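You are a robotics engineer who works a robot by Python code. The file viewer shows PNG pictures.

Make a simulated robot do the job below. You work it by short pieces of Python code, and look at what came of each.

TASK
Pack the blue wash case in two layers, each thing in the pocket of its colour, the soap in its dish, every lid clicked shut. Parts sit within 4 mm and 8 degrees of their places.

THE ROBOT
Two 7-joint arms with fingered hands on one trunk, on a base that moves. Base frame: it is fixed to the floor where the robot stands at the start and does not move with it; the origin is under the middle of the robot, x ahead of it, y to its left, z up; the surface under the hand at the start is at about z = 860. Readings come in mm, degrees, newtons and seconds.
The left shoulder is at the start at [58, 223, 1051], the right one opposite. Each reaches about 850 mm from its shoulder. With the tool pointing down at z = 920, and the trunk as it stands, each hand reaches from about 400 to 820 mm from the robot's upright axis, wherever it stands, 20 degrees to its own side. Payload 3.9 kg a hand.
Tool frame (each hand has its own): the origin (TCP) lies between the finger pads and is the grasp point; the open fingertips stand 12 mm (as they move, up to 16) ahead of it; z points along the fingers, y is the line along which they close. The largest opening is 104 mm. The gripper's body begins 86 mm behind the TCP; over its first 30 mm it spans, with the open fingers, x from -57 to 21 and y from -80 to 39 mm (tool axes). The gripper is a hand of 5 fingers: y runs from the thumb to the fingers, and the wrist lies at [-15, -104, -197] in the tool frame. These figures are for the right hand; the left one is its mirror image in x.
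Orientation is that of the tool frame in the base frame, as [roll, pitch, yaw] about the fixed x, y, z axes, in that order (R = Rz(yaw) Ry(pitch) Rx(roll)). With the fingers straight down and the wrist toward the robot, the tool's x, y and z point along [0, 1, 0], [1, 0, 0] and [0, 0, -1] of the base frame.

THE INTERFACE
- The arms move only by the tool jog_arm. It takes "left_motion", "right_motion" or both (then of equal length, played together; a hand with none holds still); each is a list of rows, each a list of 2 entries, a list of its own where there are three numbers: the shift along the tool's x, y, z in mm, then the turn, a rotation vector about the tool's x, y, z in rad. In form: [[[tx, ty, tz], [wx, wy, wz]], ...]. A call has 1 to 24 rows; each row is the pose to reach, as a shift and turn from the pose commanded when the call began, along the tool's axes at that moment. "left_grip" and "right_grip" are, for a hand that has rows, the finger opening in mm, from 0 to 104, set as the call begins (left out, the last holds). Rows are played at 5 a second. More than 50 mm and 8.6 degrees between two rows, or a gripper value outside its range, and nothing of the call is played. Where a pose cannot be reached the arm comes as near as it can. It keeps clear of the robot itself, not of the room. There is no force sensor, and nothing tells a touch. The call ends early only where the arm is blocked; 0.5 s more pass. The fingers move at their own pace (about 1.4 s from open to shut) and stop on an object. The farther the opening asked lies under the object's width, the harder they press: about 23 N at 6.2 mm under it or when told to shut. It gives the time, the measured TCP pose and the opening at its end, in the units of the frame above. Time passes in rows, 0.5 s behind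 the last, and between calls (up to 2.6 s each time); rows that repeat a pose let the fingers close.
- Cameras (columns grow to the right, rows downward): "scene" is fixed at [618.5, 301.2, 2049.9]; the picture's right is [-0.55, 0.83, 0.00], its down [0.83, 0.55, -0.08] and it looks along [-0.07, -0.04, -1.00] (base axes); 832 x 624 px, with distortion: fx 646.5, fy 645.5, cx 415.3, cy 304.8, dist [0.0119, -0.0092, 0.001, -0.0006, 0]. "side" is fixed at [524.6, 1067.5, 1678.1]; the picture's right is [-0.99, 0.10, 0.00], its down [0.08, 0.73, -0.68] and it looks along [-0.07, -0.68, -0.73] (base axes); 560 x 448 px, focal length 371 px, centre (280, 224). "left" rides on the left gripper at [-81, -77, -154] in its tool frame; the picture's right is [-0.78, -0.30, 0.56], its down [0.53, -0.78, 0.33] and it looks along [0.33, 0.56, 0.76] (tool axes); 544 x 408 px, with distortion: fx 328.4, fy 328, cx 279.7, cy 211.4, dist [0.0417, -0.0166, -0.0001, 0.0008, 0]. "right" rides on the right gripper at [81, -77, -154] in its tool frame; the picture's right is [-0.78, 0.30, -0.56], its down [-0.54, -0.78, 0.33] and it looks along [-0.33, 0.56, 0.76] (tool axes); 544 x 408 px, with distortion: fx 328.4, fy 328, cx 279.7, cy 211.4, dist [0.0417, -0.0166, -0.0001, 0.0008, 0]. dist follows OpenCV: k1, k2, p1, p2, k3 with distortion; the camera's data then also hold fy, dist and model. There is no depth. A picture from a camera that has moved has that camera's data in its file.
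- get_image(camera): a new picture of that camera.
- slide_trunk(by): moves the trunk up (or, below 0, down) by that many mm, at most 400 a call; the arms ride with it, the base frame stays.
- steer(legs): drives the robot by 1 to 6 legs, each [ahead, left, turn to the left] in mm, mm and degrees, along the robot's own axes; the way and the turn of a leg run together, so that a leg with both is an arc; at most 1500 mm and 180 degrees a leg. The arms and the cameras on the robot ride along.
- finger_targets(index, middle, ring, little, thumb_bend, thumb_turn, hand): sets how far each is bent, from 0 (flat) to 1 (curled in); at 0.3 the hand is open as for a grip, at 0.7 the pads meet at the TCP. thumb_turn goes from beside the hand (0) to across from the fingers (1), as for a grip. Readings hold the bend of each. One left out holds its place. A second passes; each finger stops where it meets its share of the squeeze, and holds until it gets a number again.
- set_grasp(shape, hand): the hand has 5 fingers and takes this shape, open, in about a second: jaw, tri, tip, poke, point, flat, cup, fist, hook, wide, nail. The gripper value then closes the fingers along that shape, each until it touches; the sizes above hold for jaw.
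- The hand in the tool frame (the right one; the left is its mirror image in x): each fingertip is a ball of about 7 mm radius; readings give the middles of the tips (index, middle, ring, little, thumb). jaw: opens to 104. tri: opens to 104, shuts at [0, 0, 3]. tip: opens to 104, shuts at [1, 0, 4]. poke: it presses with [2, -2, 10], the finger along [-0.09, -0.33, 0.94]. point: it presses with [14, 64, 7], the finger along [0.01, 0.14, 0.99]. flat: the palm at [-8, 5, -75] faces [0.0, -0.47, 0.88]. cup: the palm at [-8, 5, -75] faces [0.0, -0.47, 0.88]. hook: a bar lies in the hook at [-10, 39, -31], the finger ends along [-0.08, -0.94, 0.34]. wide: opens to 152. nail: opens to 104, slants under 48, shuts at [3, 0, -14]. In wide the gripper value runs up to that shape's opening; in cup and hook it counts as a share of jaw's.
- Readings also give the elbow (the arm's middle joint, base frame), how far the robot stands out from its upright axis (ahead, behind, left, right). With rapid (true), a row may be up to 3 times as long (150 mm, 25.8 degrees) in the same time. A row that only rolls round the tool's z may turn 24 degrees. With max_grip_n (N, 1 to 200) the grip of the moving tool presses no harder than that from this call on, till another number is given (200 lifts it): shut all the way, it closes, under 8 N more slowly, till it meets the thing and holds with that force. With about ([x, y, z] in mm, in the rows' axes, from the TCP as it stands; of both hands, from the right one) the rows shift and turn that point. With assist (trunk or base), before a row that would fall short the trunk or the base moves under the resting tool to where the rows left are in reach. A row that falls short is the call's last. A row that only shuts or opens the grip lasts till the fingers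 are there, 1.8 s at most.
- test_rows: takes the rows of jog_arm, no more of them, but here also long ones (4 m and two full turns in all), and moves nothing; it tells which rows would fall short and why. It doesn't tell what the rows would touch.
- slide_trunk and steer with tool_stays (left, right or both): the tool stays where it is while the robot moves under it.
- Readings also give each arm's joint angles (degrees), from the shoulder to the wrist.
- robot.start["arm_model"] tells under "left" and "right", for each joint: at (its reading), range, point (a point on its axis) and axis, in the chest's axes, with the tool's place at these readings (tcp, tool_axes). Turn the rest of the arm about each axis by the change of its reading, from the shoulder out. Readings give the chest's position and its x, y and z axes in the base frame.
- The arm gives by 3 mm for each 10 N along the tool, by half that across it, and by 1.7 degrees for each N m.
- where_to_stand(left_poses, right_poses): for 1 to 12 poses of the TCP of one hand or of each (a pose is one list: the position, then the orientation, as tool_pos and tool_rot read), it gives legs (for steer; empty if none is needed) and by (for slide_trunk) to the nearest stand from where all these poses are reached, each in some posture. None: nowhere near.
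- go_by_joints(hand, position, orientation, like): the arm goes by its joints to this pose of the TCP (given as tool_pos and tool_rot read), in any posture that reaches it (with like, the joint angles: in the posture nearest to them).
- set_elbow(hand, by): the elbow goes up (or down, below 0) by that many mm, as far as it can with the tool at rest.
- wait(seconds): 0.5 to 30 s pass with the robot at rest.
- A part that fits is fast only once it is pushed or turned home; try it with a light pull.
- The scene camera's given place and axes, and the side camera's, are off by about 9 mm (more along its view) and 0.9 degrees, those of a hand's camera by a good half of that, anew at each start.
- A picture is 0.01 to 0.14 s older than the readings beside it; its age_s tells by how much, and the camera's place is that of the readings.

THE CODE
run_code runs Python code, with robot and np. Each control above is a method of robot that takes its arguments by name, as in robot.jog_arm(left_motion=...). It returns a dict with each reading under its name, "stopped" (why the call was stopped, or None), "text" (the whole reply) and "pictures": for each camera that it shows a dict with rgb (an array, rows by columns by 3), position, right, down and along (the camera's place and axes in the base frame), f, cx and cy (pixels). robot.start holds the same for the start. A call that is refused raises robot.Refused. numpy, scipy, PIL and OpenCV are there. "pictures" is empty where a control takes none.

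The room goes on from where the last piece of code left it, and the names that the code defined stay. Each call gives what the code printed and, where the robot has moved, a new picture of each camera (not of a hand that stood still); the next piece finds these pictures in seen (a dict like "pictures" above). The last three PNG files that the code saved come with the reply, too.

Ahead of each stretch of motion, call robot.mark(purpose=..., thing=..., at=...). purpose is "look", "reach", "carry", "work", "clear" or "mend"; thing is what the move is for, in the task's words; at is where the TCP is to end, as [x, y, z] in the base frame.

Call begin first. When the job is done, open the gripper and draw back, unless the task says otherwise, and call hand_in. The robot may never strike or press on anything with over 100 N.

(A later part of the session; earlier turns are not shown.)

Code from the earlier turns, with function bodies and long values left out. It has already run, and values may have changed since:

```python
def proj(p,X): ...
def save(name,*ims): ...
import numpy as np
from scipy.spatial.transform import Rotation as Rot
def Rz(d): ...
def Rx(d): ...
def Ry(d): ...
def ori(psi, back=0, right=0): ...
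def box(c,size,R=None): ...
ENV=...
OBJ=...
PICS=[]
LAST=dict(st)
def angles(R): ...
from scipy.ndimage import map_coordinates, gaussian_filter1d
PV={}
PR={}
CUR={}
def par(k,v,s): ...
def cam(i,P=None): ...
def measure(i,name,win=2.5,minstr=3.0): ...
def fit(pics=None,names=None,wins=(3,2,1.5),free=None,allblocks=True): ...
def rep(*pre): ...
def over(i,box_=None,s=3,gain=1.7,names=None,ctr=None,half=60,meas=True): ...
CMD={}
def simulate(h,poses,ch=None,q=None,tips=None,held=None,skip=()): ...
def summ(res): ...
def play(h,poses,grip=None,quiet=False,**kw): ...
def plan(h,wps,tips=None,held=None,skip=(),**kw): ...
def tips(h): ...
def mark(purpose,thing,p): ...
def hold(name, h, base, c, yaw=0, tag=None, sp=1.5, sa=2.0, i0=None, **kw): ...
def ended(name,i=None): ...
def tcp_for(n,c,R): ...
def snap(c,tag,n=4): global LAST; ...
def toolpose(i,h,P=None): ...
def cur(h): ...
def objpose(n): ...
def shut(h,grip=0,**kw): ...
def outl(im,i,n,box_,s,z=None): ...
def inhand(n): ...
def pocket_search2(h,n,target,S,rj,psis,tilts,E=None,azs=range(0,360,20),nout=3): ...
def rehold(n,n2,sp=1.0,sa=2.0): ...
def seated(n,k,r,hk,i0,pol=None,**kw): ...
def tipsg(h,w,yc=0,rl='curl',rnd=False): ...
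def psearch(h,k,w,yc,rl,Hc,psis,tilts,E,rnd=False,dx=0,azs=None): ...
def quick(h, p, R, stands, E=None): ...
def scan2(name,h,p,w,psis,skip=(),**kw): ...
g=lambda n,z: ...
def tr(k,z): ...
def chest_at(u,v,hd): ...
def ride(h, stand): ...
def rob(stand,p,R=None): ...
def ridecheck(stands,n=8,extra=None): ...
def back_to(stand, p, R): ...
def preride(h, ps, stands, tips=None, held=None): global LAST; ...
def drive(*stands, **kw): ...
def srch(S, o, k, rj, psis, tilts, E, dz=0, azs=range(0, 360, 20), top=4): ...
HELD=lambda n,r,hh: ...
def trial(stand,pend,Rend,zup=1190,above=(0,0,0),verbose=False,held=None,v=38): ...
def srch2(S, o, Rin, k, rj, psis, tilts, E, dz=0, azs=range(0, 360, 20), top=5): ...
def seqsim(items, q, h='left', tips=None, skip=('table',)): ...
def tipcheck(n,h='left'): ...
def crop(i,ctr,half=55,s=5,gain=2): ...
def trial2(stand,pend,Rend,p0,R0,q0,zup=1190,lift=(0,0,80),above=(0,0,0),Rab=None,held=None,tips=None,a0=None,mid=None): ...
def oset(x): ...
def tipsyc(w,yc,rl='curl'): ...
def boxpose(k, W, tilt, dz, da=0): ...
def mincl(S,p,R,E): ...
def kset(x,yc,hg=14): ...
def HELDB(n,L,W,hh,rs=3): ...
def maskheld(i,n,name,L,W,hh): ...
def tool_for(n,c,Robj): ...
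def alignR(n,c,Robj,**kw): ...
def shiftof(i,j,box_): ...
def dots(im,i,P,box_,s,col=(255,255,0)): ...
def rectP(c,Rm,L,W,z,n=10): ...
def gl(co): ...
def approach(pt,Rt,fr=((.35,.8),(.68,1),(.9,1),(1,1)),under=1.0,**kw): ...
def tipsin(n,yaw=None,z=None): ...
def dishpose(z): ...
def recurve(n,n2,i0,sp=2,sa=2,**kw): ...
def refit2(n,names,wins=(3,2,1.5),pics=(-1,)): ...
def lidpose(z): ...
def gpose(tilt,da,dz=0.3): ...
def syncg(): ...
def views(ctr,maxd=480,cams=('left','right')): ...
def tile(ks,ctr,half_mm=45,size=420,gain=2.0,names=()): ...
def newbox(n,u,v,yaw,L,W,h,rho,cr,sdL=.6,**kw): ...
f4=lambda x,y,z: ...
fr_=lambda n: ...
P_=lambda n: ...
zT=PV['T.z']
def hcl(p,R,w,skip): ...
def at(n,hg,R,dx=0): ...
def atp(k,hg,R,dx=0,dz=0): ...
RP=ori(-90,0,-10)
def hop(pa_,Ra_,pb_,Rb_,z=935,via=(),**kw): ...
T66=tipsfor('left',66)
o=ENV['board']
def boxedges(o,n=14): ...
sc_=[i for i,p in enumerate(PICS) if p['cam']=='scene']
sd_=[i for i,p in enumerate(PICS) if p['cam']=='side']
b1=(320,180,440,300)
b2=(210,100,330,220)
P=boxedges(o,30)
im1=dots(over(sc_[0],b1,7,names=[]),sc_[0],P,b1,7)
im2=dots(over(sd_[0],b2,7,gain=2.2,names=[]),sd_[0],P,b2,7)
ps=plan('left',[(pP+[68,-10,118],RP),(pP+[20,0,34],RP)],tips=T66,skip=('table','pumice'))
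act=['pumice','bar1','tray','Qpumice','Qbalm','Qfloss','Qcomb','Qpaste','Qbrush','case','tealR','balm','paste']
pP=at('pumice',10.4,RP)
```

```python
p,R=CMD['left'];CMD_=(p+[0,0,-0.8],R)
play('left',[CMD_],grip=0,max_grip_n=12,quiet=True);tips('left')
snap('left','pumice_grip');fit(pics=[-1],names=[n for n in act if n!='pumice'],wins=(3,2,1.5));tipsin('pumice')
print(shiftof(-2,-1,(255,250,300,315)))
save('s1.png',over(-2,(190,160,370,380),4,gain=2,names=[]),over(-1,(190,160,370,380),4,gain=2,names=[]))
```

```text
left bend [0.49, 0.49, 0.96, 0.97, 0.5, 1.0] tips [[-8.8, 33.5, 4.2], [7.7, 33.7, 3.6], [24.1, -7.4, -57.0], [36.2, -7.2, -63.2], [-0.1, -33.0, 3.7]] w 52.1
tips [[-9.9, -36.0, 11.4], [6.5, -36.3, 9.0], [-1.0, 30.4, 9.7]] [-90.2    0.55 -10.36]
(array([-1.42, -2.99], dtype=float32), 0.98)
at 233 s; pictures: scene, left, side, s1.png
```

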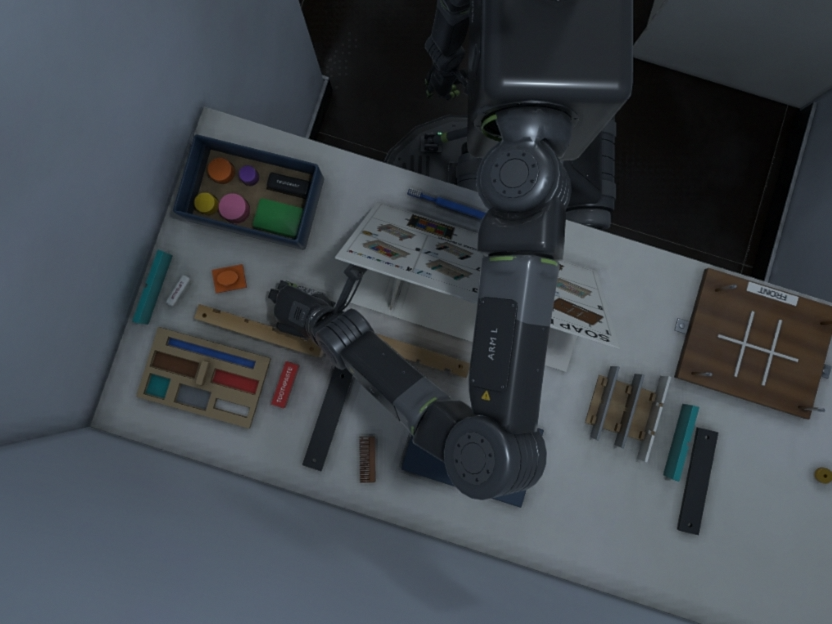

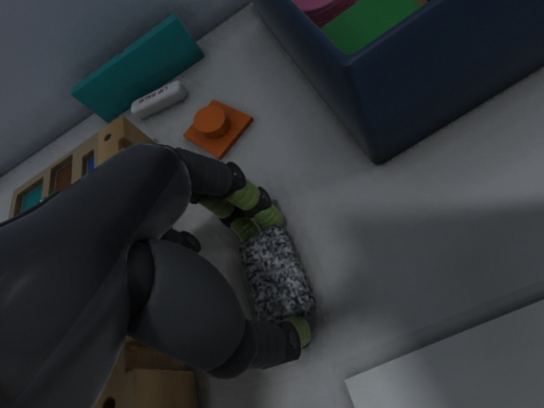

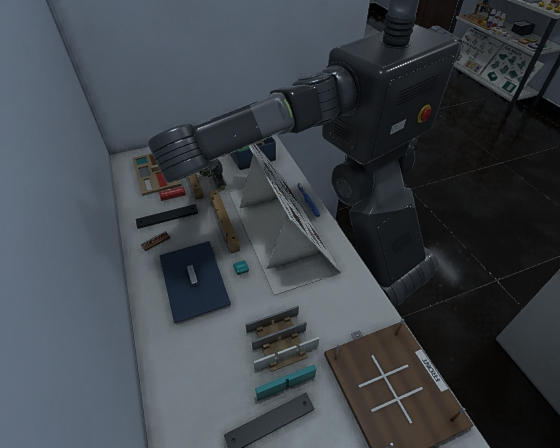

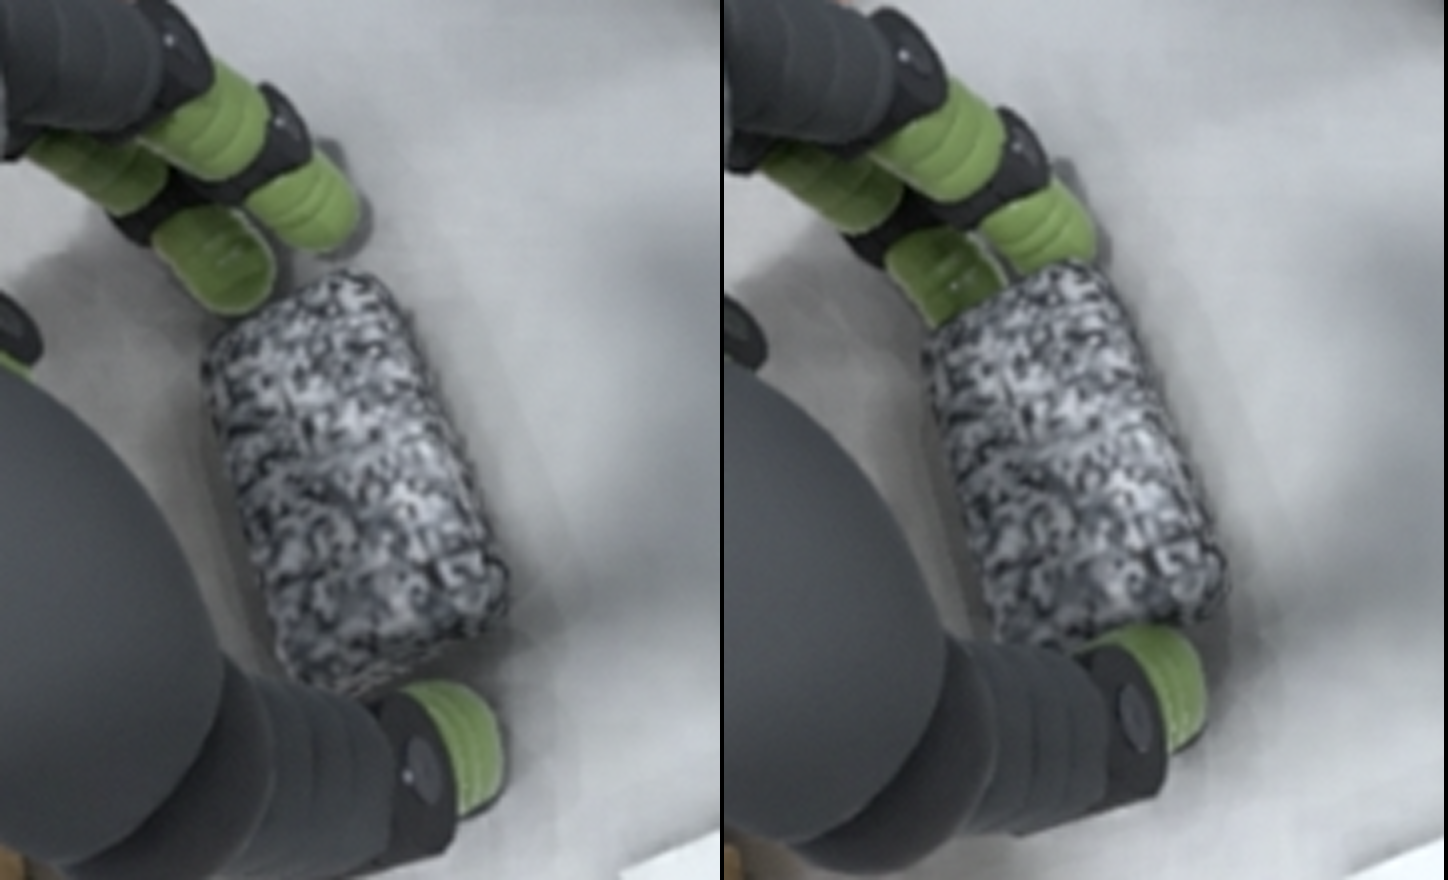

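```python
from scipy.optimize import least_squares
def samp(i,X):
    q=proj(cam(i),X);return map_coordinates(PICS[i]['rgb'].mean(2).astype(float),[q[:,1],q[:,0]],order=1)
def texmatch(i,j,c,Rm,L,W,h,x0=(0,0,0),ctr=(0,0)):
    G=np.array([[x+ctr[0],y+ctr[1],h] for x in np.linspace(-L/2,L/2,30) for y in np.linspace(-W/2,W/2,50)]);A=samp(i,G@Rm.T+c);A=(A-A.mean())/A.std()
    def f(x):
        B=samp(j,G@(Rz(x[2])@Rm).T+c+[x[0],x[1],0]);return (B-B.mean())/B.std()-A
    r=least_squares(f,x0,diff_step=None,x_scale=[1,1,2],jac='3-point');return r.x,np.std(r.fun)
c0=np.array([PV['pumice.u'],PV['pumice.v'],PV['T.z']])
x,e=texmatch(-2,-1,c0,Rz(PV['pumice.yaw']),22,42,17,x0=(-.5,-2.5,0));print(x,e)
ended('pumice',len(PICS)-1)
hold('pumice','left',CUR['pumice'],c0+[x[0],x[1],0],yaw=PV['pumice.yaw']+x[2]);OBJ.pop('pumice',None)
print(inhand('pumiceH')[0]);tipcheck('pumiceH')
HB=HELDB('pumiceH',32,56,17)
cQ=tr('pumice',zT+3.7);Ro=Rz(PV['tr.yaw'])
for ln in (0,2,3,4):
    Rt=tool_for('pumiceH',cQ,Rx(0)@Ry(-ln)@Ro)[1]
    pt=tcp_for('pumiceH',cQ+[0,0,2],Rt);print(ln,angles(Rt),pt,hcl(pt,Rt,54,('tray',)))
```

```text
[-0.79 -2.37 -0.45] 0.13209469250733663
[ 0.69 -0.34 13.4 ]
[(np.float64(34.61), [-7.4, -33.8, 11.1]), (np.float64(35.05), [8.9, -33.9, 8.7]), (np.float64(32.76), [0.7, 32.8, 9.4])]
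0 [-88.16   0.51 -10.38] [ 859.93 -228.9   879.19] (8.4, 'wallB', 64)
2 [-88.17   0.57  -8.38] [ 859.47 -228.9   879.24] (15.6, 'wallB', 64)
3 [-88.17   0.6   -7.38] [ 859.24 -228.9   879.26] (19.1, 'wallB', 64)
4 [-88.18   0.64  -6.38] [ 859.   -228.9   879.28] (22.7, 'wallB', 64)
at 233 s; pictures: none, as the robot has not moved
```

```python
RoP=Ry(-2.5)@Rz(PV['tr.yaw']);pt,Rt=tool_for('pumiceH',tr('pumice',zT+9.8),RoP)
p,R=CMD['left']
ps=plan('left',[(p+[6,0,14],R),(p+[42,0,74],R),(np.r_[pt[:2]+[-25,15],945],Rt),(pt+[0,0,30],Rt),(pt+[0,0,13],Rt)],held=HB,skip=('table',),blend=30,v0=9)
r=simulate('left',ps,held=HB,skip=('table',))
for (p_,R_),x in zip(ps,r): print(p_.round(),angles(R_).round(),x['arm'][:2],x['hand'],x['held'],round(x['m']))
```

```text
rows 13 ikerr 0.0 margin 25 arm (12.5, 'wallB', 11) hand (10.3, 'board', 1) held (5.4, 'trayh', 12) other 336 qend [ 69  63 -92  51 130 -41 -45]
[631. -85. 878.] [-90.  -0. -10.] (57.7, 'board_g04') (10.9, 'board', 61) (29.7, 'board_base', 4) 26
[641. -85. 897.] [-90.  -0. -10.] (61.9, 'board') (10.3, 'board', 61) (38.5, 'board_base', 4) 25
[659. -85. 925.] [-90.  -0. -10.] (79.7, 'board') (11.2, 'board', 61) (26.3, 'bar1', 28) 25
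[681. -94. 942.] [-90.  -0. -10.] (81.4, 'board') (25.5, 'board', 61) (24.3, 'bar1', 24) 28
[ 708. -115.  944.] [-90.   0. -10.] (79.7, 'board') (27.7, 'bar1', 17) (25.7, 'bar1', 6) 35
[ 736. -137.  945.] [-89.   0.  -9.] (77.9, 'board') (29.4, 'bar1', 45) (25.7, 'bar1', 0) 43
[ 763. -158.  945.] [-89.   0.  -9.] (76.1, 'board') (41.5, 'bar1', 8) (35.1, 'bar1', 4) 48
[ 791. -180.  945.] [-89.   0.  -9.] (74.2, 'board') (42.9, 'trayh', 17) (42.6, 'trayh', 12) 49
[ 819. -202.  945.] [-88.   1.  -8.] (52.4, 'wallB') (43.2, 'trayh', 17) (40.0, 'trayh', 0) 47
[ 843. -219.  933.] [-88.   1.  -8.] (28.5, 'wallB') (39.6, 'trayh', 8) (28.5, 'trayh', 2) 41
[ 857. -227.  916.] [-88.   1.  -8.] (14.9, 'wallB') (28.4, 'trayh', 45) (12.2, 'trayh', 2) 37
[ 859. -229.  904.] [-88.   1.  -8.] (12.5, 'wallB') (22.2, 'tray', 45) (5.6, 'trayh', 2) 35
[ 859. -229.  896.] [-88.   1.  -8.] (12.6, 'wallB') (14.8, 'tray', 45) (5.4, 'trayh', 2) 34
at 233 s; pictures: none, as the robot has not moved
```

```python
mark('carry','pumice stone',pt)
iG=len(PICS)-1
play('left',ps)
snap('left','pumice_over');tips('left')
actT=['tray','Qpumice','Qpumice_r','Qbalm','Qbalm_r','Qfloss','Qfloss_r','Qcomb','Qcomb_r','Qpaste','Qpaste_r','Qbrush','Qbrush_r','bar1','tealR','case']
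print(shiftof(iG,-1,(255,245,300,310)))
measure(-1,'tray',3);maskheld(-1,'pumiceH','pumiceHeld',32,56,17)
fit(pics=[-1],names=actT,wins=(3,2,1.5));rep('tr','Qpumice',f'pic{len(PICS)-1}')
c,M=objpose('pumiceH');print(Rz(-PV['tr.yaw'])@(c-tr('pumice',PV['T.z'])),Rot.from_matrix(Rz(-PV['tr.yaw'])@M).as_rotvec(degrees=True))
save('s1.png',over(-1,None,3,gain=2))
```

```text
left p [ 859.5 -227.8  898.1] ang [-88.3   0.6  -7.6] w 50.0 q [ 72  64 -97  54 132 -39 -44] elb [ 750.  118. 1210.] clr (15.5, 'wallB', 36)
   lag [0.14 1.06 1.75] [-0.   -0.28 -0.13]
left bend [0.5, 0.5, 1.0, 1.0, 0.51, 1.0] tips [[-8.8, 33.5, 4.2], [9.0, 32.8, 4.5], [24.7, -3.8, -65.8], [37.0, -4.8, -71.1], [0.7, -32.8, 2.7]] w 50.0
(array([-1.12,  1.28], dtype=float32), 0.87)
tr.u=819.85(0.12) v=-221.69(0.12) yaw=1.52(0.02) h=9.66(0.05) L=128.57(0.09) W=208.64(0.11)
Qpumice.a=38.07(0.06) b=-8.04(0.07) L=34.89(0.08) W=59.20(0.09)
pic115.0=-0.45(0.21) 1=1.28(0.22) 2=1.13(0.17) 3=0.02(0.05) 4=0.07(0.05) 5=-0.03(0.03)
[ 0.27  0.43 25.67] [-0.08 -2.96 -0.14]
at 237 s; pictures: scene, left, side, s1.png
```

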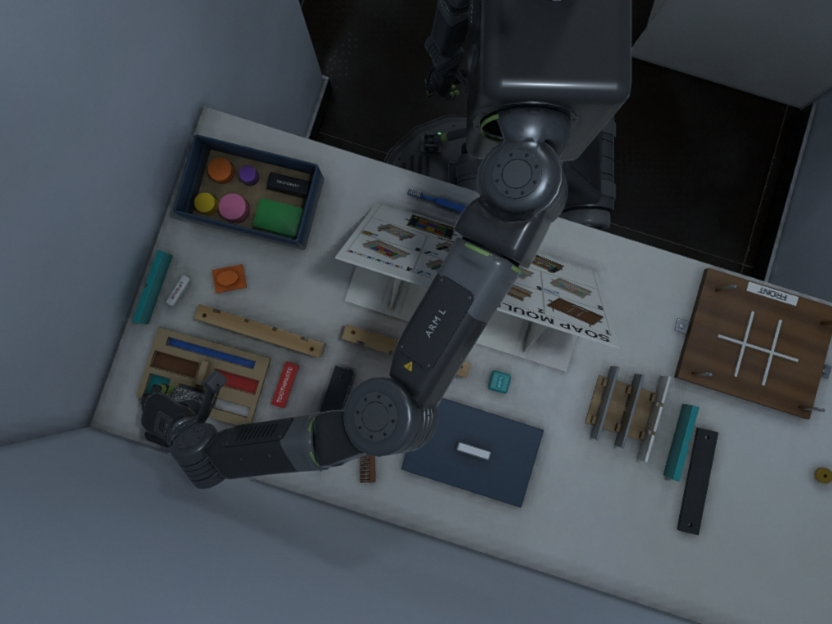

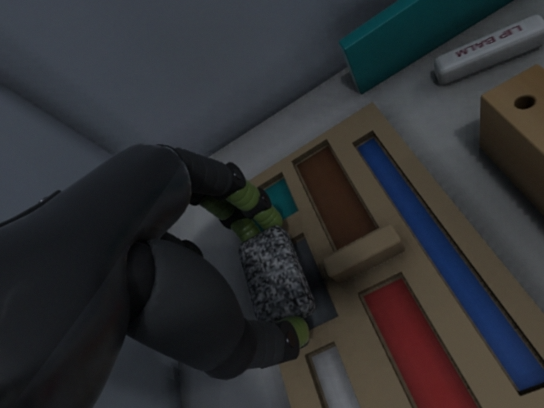

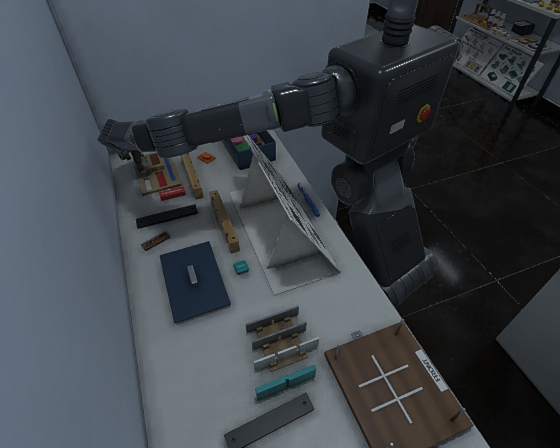

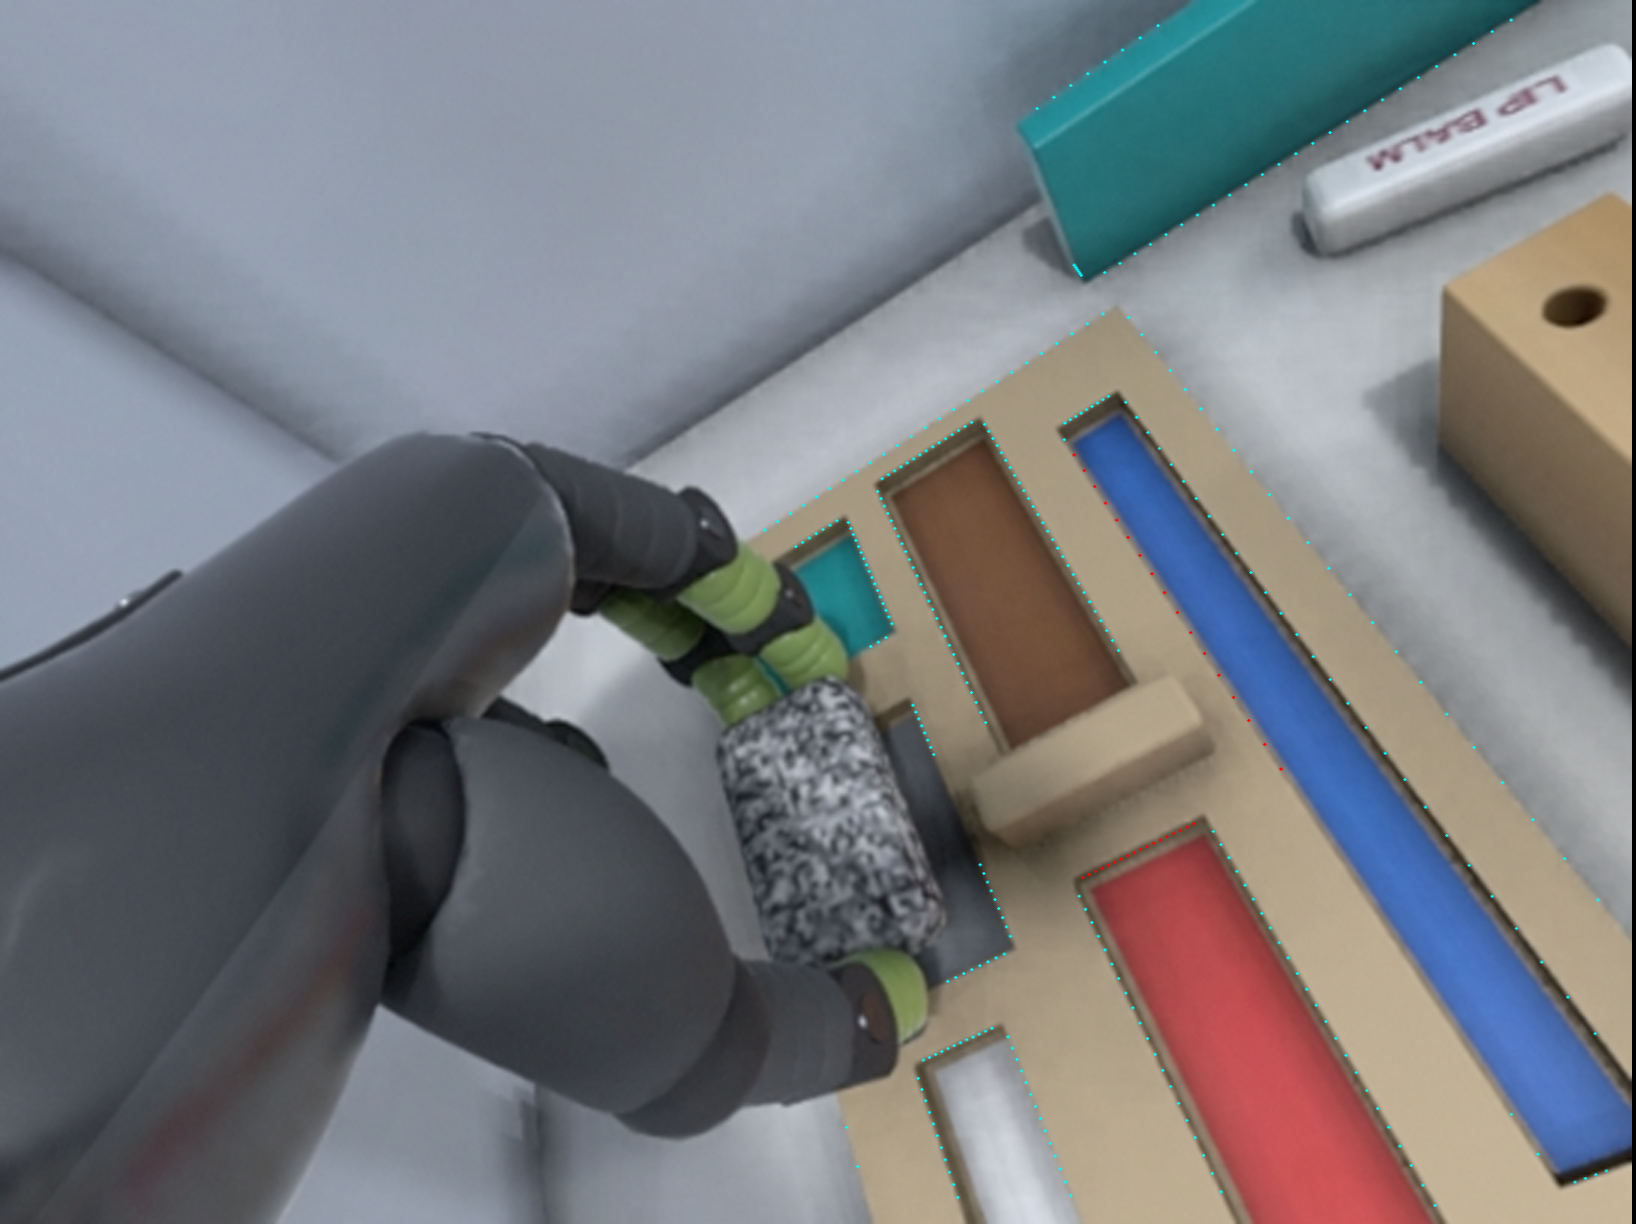

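```python
def texhand(i,j,n,L,W,h,ctr=(0,0),sp=1.0,sa=2.5):
    o,Ro=inhand(n);G=np.array([[x+ctr[0],y+ctr[1],h] for x in np.linspace(-L/2,L/2,26) for y in np.linspace(-W/2,W/2,44)])
    pi_,Ri=toolpose(i,'left');pj,Rj=toolpose(j,'left');A=samp(i,(G@Ro.T+o)@Ri.T+pi_);A=(A-A.mean())/A.std();cz=np.array([0,0,h*.6])
    def pose(x):
        M=Ro@Rot.from_rotvec(x[3:],degrees=True).as_matrix();return o+Ro@(cz+x[:3])-M@cz,M
    def f(x):
        o2,M=pose(x);B=samp(j,(G@M.T+o2)@Rj.T+pj);return np.r_[((B-B.mean())/B.std()-A)/.3/3,x[:3]/[sp,sp,sp*.7],x[3:]/sa]
    r=least_squares(f,np.zeros(6),jac='3-point',diff_step=None);print('dx',r.x.round(2),'res',np.std(r.fun[:-6]*.9).round(2));return pose(r.x)
o2,M2=texhand(iG,-1,'pumiceH',20,40,17)
def sethand(n,o,M):
    F=CUR[n]['fr'];CUR[n]['fr']=F[:2]+(M,)+F[3:]
    for k,x in zip(F[3:],list(o)+[0,0,0]):
        if isinstance(k,str):PV[k]=float(x);PR[k]=(float(x),PR[k][1])
sethand('pumiceH',o2,M2);tipcheck('pumiceH')
def inpocket(n,k):
    c,M=objpose(n);print('in tray frame',(Rz(-PV['tr.yaw'])@(c-tr(k,PV['T.z']))).round(2),Rot.from_matrix(Rz(-PV['tr.yaw'])@M).as_rotvec(degrees=True).round(1))
    pc,Rc=cur('left');T=np.array(LAST['left_fingertips']);print('  tips',[(Rz(-PV['tr.yaw'])@(pc+Rc@T[j]-tr(k,PV['T.z']))).round(1).tolist() for j in(0,1,4)])
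inpocket('pumiceH','pumice')
c,M=objpose('pumiceH');b_=(200,190,360,360)
save('s1.png',dots(over(-1,b_,6,gain=2,names=[]),-1,rectP(c,M,31.3,55.3,13,12),b_,6))
```

```text
dx [ 0.7   0.43  0.11  0.31  0.24 -0.11] res 0.45
[(np.float64(35.18), [-8.1, -34.2, 11.1]), (np.float64(34.72), [9.4, -33.4, 7.7]), (np.float64(32.15), [0.9, 32.1, 10.0])]
in tray frame [ 0.91  0.92 25.81] [ 0.2 -2.7 -0.2]
  tips [[-7.8, -33.3, 36.4], [9.8, -32.6, 33.8], [1.5, 33.0, 35.9]]
at 237 s; pictures: s1.png
```

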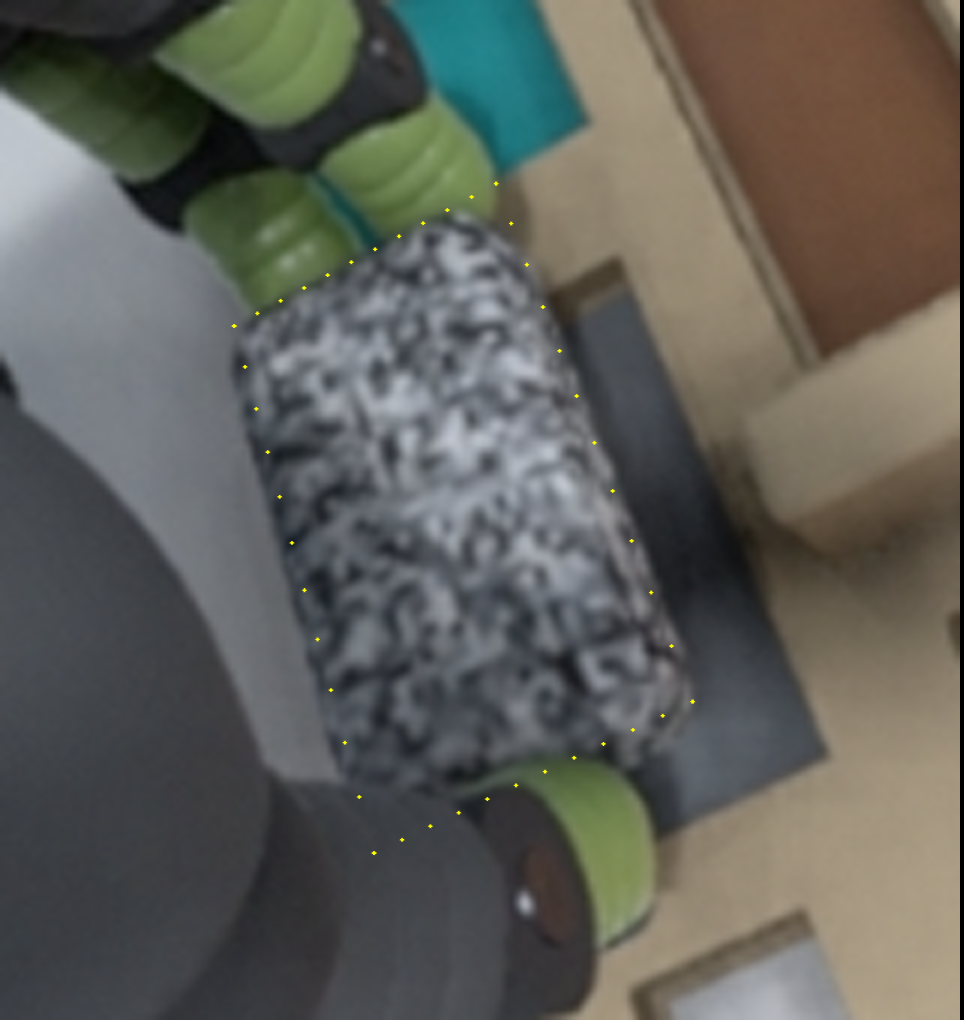

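```python
RoP=Ry(-2.7)@Rz(PV['tr.yaw']);pt,Rt=tool_for('pumiceH',tr('pumice',zT+10.3),RoP)
approach(pt,Rt,fr=((.45,.8),(.82,1),(1,1)),under=0.5)
snap('left','pumice_low');measure(-1,'tray',3);maskheld(-1,'pumiceH','pumiceHeld',32,56,17)
fit(pics=[-1],names=actT,wins=(3,2,1.5));print(shiftof(-2,-1,(255,245,300,310)));inpocket('pumiceH','pumice');tips('left')
save('s1.png',over(-1,(170,150,400,400),4,gain=2))
```

```text
d [ -0.88  -0.87 -16.01] [-0.31  0.01  0.23]
left p [ 857.9 -227.9  883.9] ang [-87.8   0.7  -7.7] w 50.1 q [ 69  63 -96  52 133 -38 -46] elb [ 749.  116. 1200.] clr (16.8, 'wallB', 36)
   lag [-0.55  1.86  3.56] [ 0.21 -0.19  0.15]
(array([0.01, 0.03], dtype=float32), 0.98)
in tray frame [ 0.16  0.42 10.36] [ 0.1 -2.6  0.2]
  tips [[-8.3, -33.9, 21.0], [9.3, -33.0, 18.4], [0.5, 32.5, 20.4]]
left bend [0.5, 0.5, 1.0, 1.0, 0.51, 1.0] tips [[-8.8, 33.5, 4.2], [9.0, 32.8, 4.5], [24.7, -3.8, -65.8], [37.0, -4.8, -71.1], [0.7, -32.8, 2.7]] w 50.1
at 238 s; pictures: scene, left, side, s1.png
```

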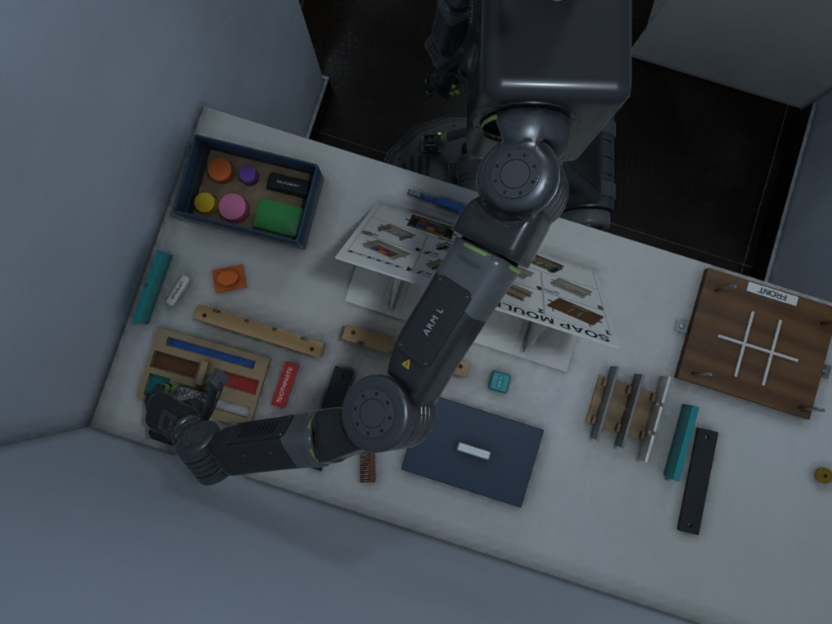

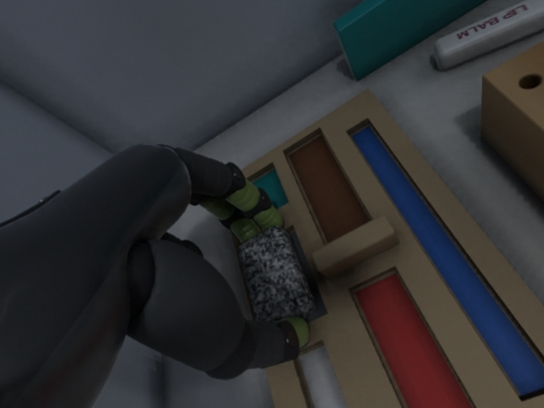

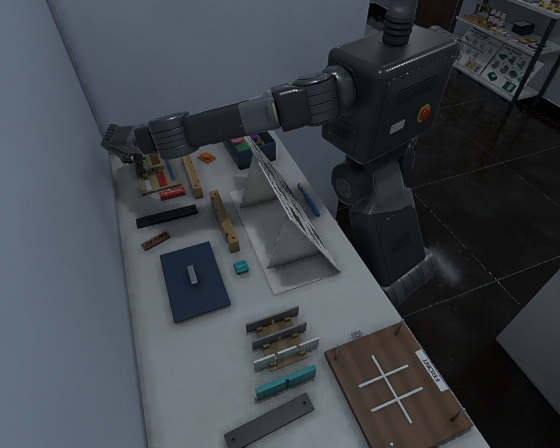

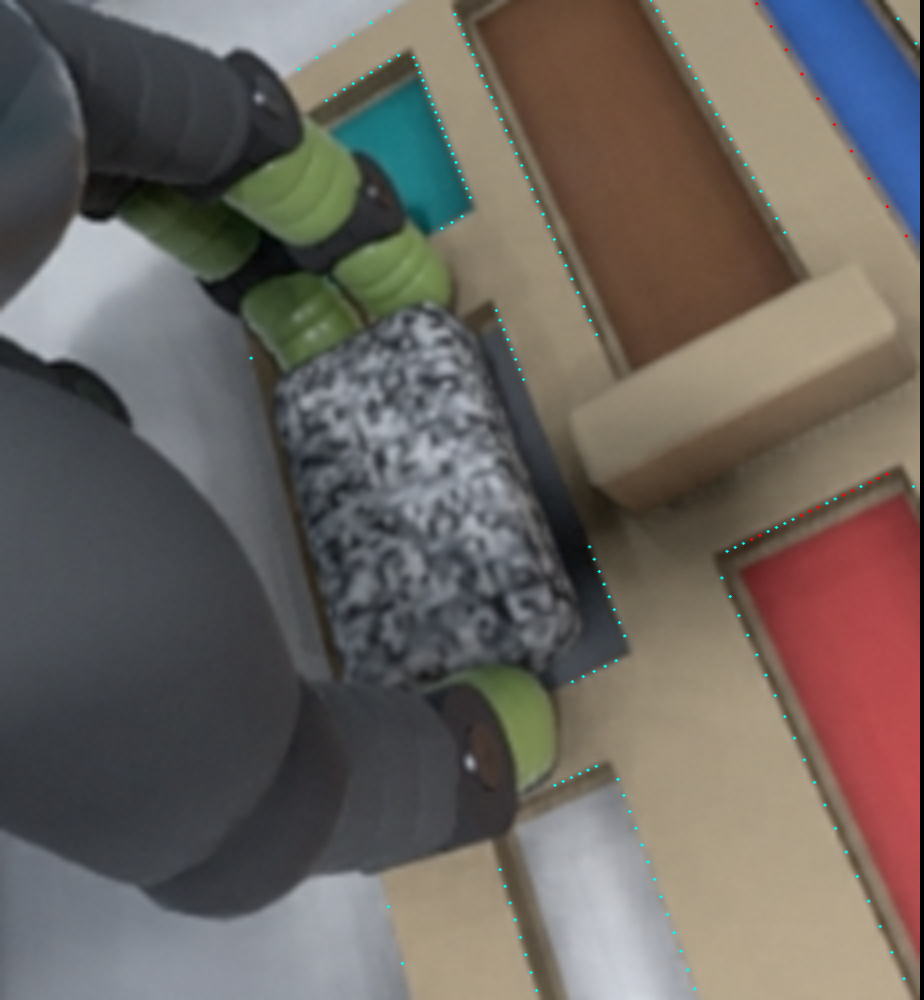

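```python
mark('clear','pumice stone',CMD['left'][0])
ended('pumiceH');iB=len(PICS)-1
play('left',[CMD['left']],grip=66,quiet=True);tips('left')
snap('left','pumice_rel');measure(-1,'tray',3);maskheld(-1,'pumiceH','pumiceHeld',32,56,17)
fit(pics=[-1],names=actT,wins=(3,2,1.5))
c=tr('pumice',PV['T.z']+3.7);b_=(200,190,360,360)
x,e=None,None
G=np.array([[x,y,17] for x in np.linspace(-10,10,26) for y in np.linspace(-20,20,44)])
A=samp(112,G@Rz(PV['pumice.yaw']).T+[PV['pumice.u'],PV['pumice.v'],PV['T.z']]);A=(A-A.mean())/A.std()
def f(x):
    B=samp(-1,G@(Rz(PV['tr.yaw']+x[2])).T+c+[x[0],x[1],0]);return (B-B.mean())/B.std()-A
best=min((least_squares(f,[a,b,0],jac='3-point') for a in(-2,0,2) for b in(-2,0,2)),key=lambda r:r.cost);print(best.x,np.std(best.fun))
save('s1.png',dots(over(-1,b_,6,gain=2,names=[]),-1,rectP(c,Rz(PV['tr.yaw']),31.3,55.3,13,12),b_,6))
```

```text
left bend [0.44, 0.42, 0.96, 0.97, 0.44, 0.99] tips [[-8.7, 40.1, 4.4], [8.3, 44.4, 3.5], [25.0, -7.3, -55.9], [36.4, -7.8, -61.3], [0.0, -42.3, 3.4]] w 68.6
[ 1.08 -0.99 -1.38] 0.7849176468323725
at 239 s; pictures: scene, left, side, s1.png
```

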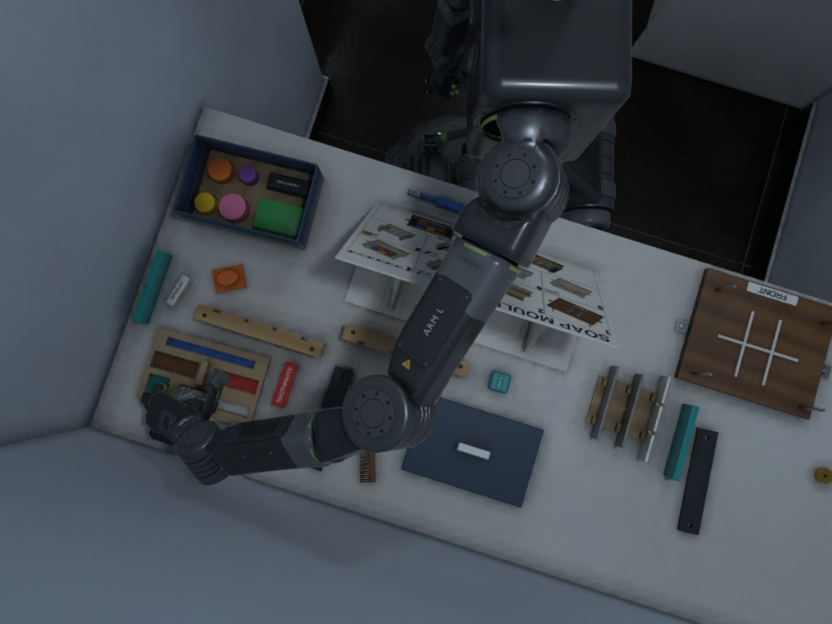

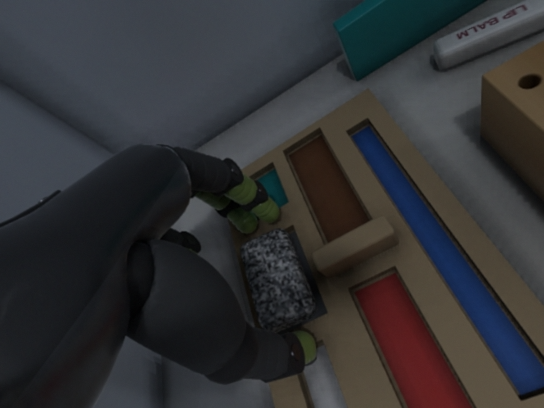

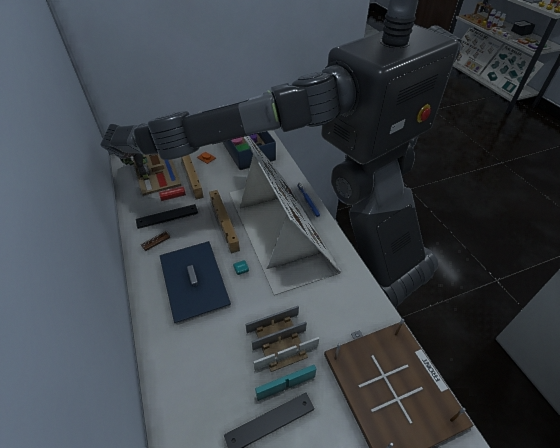

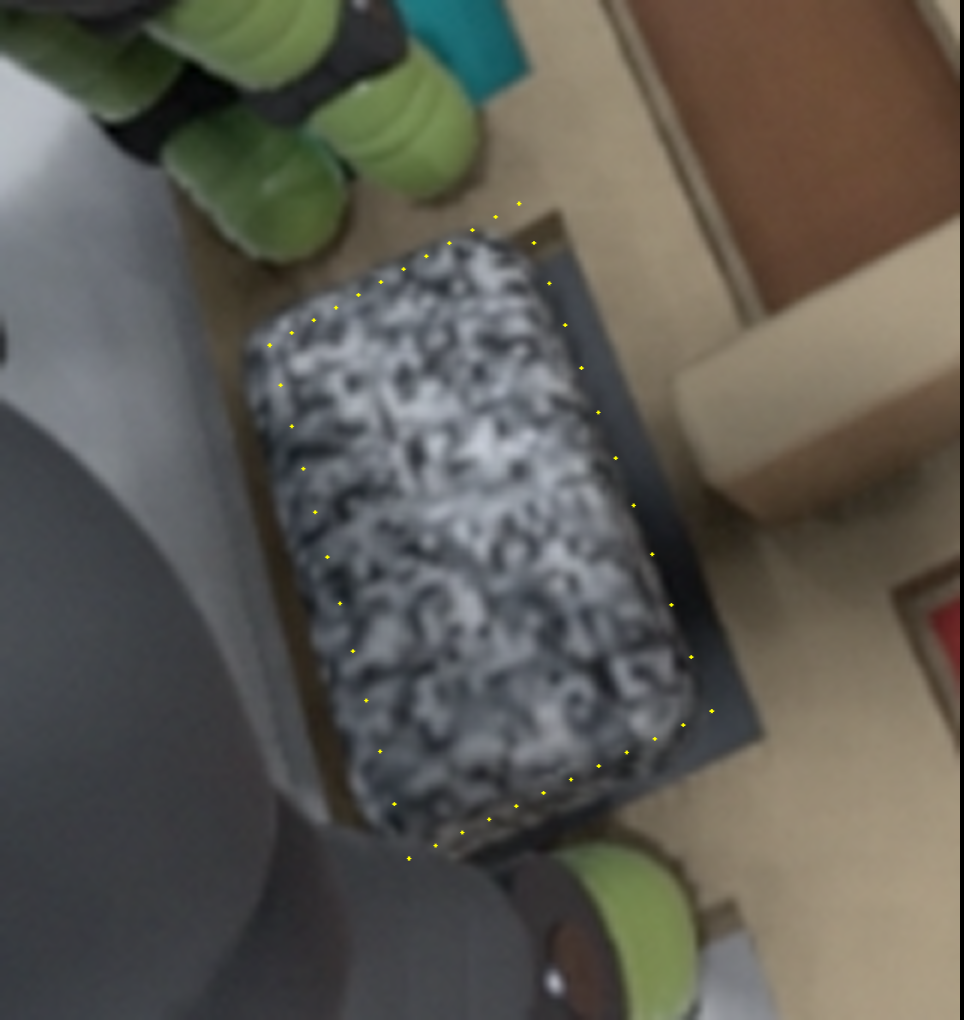

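```python
from scipy.ndimage import gaussian_filter
def samp(i,X,sg=0):
    im=PICS[i]['rgb'].mean(2).astype(float);key='gs%g'%sg
    if key not in PICS[i]: PICS[i][key]=(gaussian_filter(im,sg) if sg else im)
    q=proj(cam(i),X);return map_coordinates(PICS[i][key],[q[:,1],q[:,0]],order=1)
def hp(a,shape): 
    a=a.reshape(shape);a=a-gaussian_filter(a,5);return (a/a.std()).ravel()
G=np.array([[x,y,17] for x in np.linspace(-11,11,26) for y in np.linspace(-21,21,44)])
A=hp(samp(113,G@Rz(PV['pumice.yaw']).T+[PV['pumice.u'],PV['pumice.v'],PV['T.z']]),(26,44))
def pz(x): return tr('pumice',PV['T.z']+3.7)+Rz(PV['tr.yaw'])@x[:3],Rz(PV['tr.yaw'])@Rot.from_rotvec(x[3:],degrees=True).as_matrix()
def f(x,j=-1):
    c,M=pz(x);return hp(samp(j,G@M.T+c),(26,44))-A
rs=sorted((least_squares(f,[a,b,z,0,ry,0],jac='3-point') for a in(-1,1,2.5) for b in(-1.5,0) for z,ry in((0,0),(3,-11))),key=lambda r:r.cost)
for r in rs[:4]:print(r.x.round(2),np.std(r.fun).round(3))
r=least_squares(lambda x:f(x,-2),[.2,.4,6.6,0,-2.6,0],jac='3-point');print('held',r.x.round(2),np.std(r.fun).round(3))
```

```text
[  3.28   0.27   3.02   0.1  -11.55   0.26] 0.349
[  3.28   0.27   3.02   0.1  -11.55   0.26] 0.349
[  3.28   0.27   3.02   0.1  -11.55   0.26] 0.349
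[  3.28   0.27   3.02   0.1  -11.55   0.26] 0.349
held [ 2.01 -0.33  5.25 -0.42 -2.9   0.05] 0.297
at 239 s; pictures: none, as the robot has not moved
```

```python
def hold(name,h,base,c,yaw=0,tag=None,sp=1.5,sa=2.0,i0=None,**kw):
    p,R=cur(h);n=tag or name+'H';o=R.T@(np.array(c,float)-p)
    F=('tool',h,R.T@Rz(yaw))+tuple(par(f'{n}.{k}',x,sp if k!='z' else 1.0) for k,x in zip('xyz',o))+(par(n+'.rz',0,sa),par(n+'.rx',0,sa),par(n+'.ry',0,sa))
    C_={k:v for k,v in base.items() if k not in('yaw','t')};C_.update(fr=F,u=0,v=0,z0=0,z1=name+'.h',t=(len(PICS)-1 if i0 is None else i0,1e9),cams=(h,),pad=1.5);C_.update(kw);CUR[n]=C_;return n
Rt=ori(-88.3,0,-1);pt=tr('pumice',zT+18.7)+Rz(PV['tr.yaw'])@[0.9,0.3,0]-Rt@[0,.3,3.9]
print(pt-cur('left')[0],hcl(pt,Rt,66,('tray',)))
summ(simulate('left',[(pt,Rt)],skip=('table','tray')))
mark('mend','pumice stone',pt)
approach(pt,Rt,fr=((.3,.4),(.7,.8),(1,1)),under=0)
snap('left','pumice_mend');measure(-1,'tray',3);PICS[-1]['env']['pum']=box(tr('pumice',zT+15),[34,56,22],Rz(1.5))
fit(pics=[-1],names=actT,wins=(3,2,1.5))
def tipsQ(k):
    pc,Rc=cur('left');T=np.array(LAST['left_fingertips']);print('  tips',[(Rz(-PV['tr.yaw'])@(pc+Rc@T[j]-tr(k,PV['T.z']))).round(1).tolist() for j in(0,1,4)],angles(Rc))
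tipsQ('pumice')
r=least_squares(f,[3.3,.3,3,0,-11.5,0],jac='3-point');print(r.x.round(2),np.std(r.fun).round(3))
save('s1.png',over(-1,(170,150,400,400),4,gain=2))
```

```text
[ 0.34  0.63 -1.03] (40.6, 'wallB', 64)
rows 1 ikerr 0.0 margin 40 arm (35.1, 'wallB', 0) hand (48.3, 'wallB', 0) held (999, '', 0) other 336 qend [  73   64 -101   58  124  -31  -39]
d [ 0.34  0.63 -1.03] [ 1.01 -6.5  -0.5 ]
left p [ 858.3 -228.6  882.1] ang [-88.2   0.2  -1.4] w 67.8 q [  73   65 -100   59  124  -31  -39] elb [ 751.  121. 1213.] clr (35.6, 'wallB', 36)
   lag [-0.48  0.49  2.79] [-0.1   0.03  0.22]
  tips [[-7.8, -40.0, 18.8], [9.6, -41.3, 19.5], [0.6, 42.5, 19.1]] [-88.31   0.29  -1.37]
[  3.38   0.11   2.91  -0.13 -11.32   0.11] 0.364
at 240 s; pictures: scene, left, side, s1.png
```

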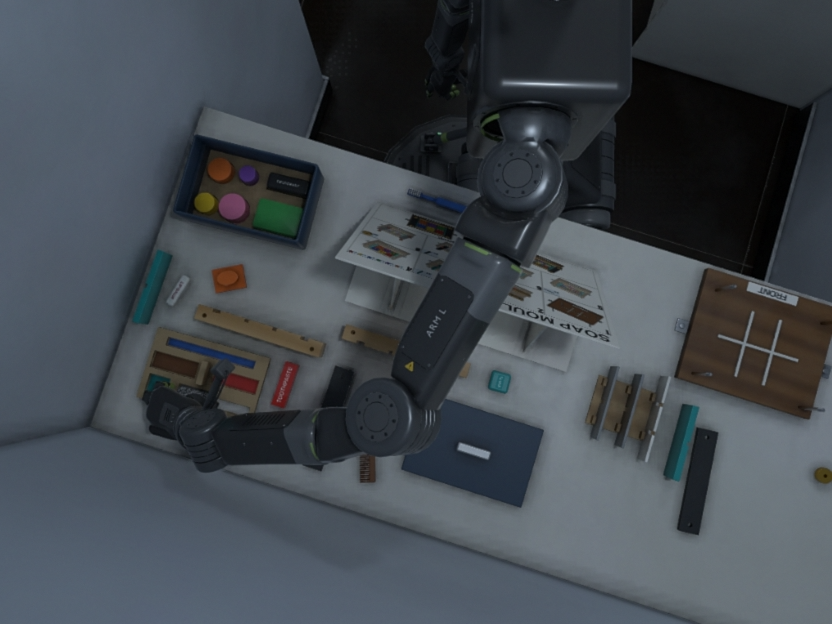

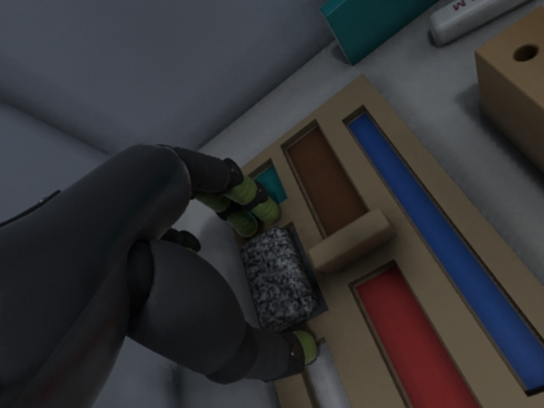

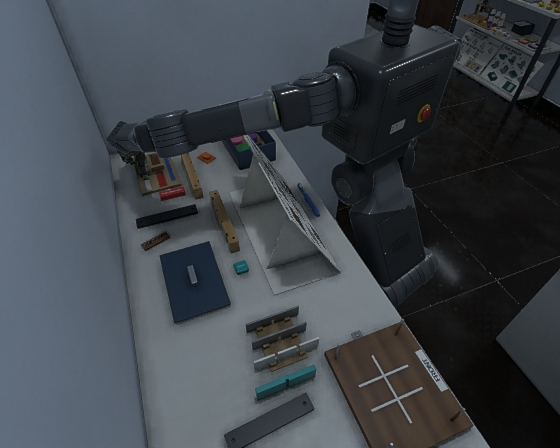

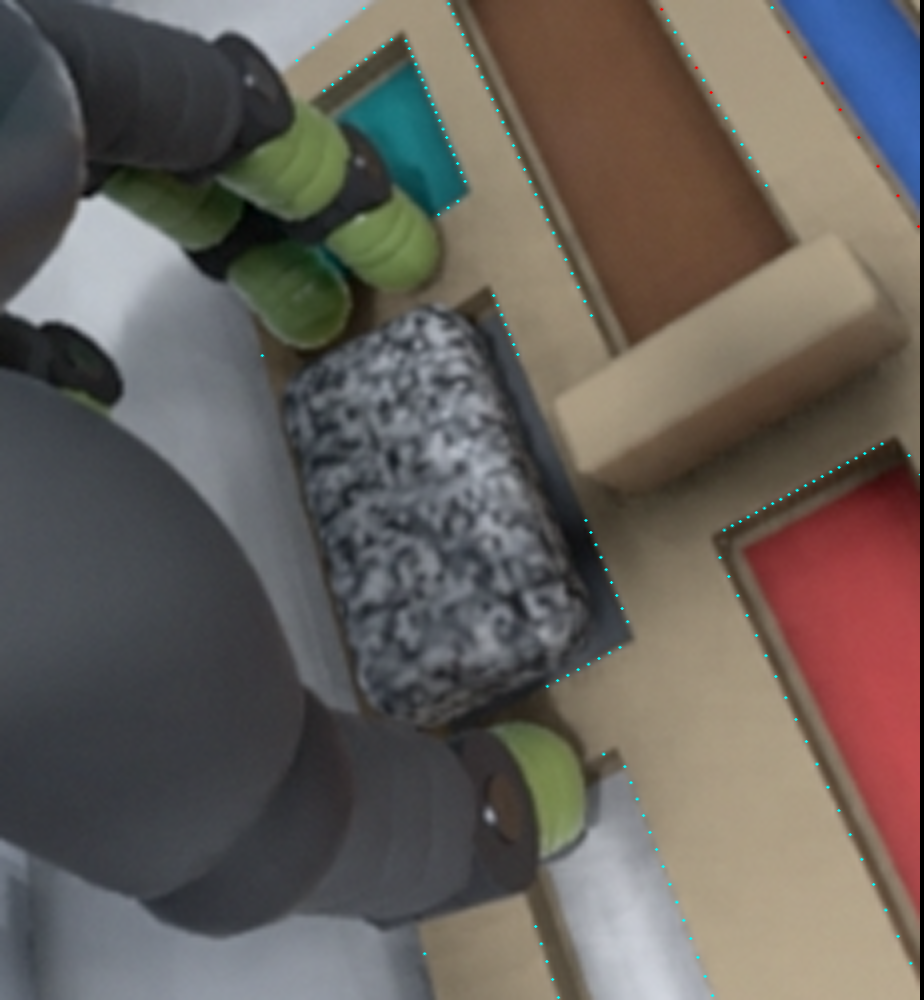

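```python
play('left',[CMD['left']],grip=0,max_grip_n=5,quiet=True);tips('left')
def pumfit(tag,x0s):
    snap('left',tag);measure(-1,'tray',3);PICS[-1]['env']['pum']=box(tr('pumice',zT+15),[34,56,22],Rz(1.5))
    fit(pics=[-1],names=actT,wins=(3,2,1.5));tipsQ('pumice')
    r=min((least_squares(f,x0,jac='3-point') for x0 in x0s),key=lambda r:r.cost);print(r.x.round(2),np.std(r.fun).round(3));return r.x
x=pumfit('pum_m2',[[3.3,b,3,0,-11.5,0] for b in(-1.5,0,1.5)])
save('s1.png',over(-1,(170,150,400,400),4,gain=2))
```

```text
left bend [0.51, 0.51, 0.98, 0.99, 0.5, 1.0] tips [[-8.5, 31.7, 4.1], [9.2, 32.1, 3.3], [25.2, -7.0, -60.0], [36.9, -7.1, -65.6], [-0.1, -34.8, 2.8]] w 52.0
  tips [[-7.7, -32.1, 18.4], [10.0, -32.4, 18.8], [0.6, 34.5, 19.4]] [-88.34   0.12  -1.3 ]
[  3.4    0.69   3.    -0.3  -11.33  -0.12] 0.382
at 242 s; pictures: scene, left, side, s1.png
```

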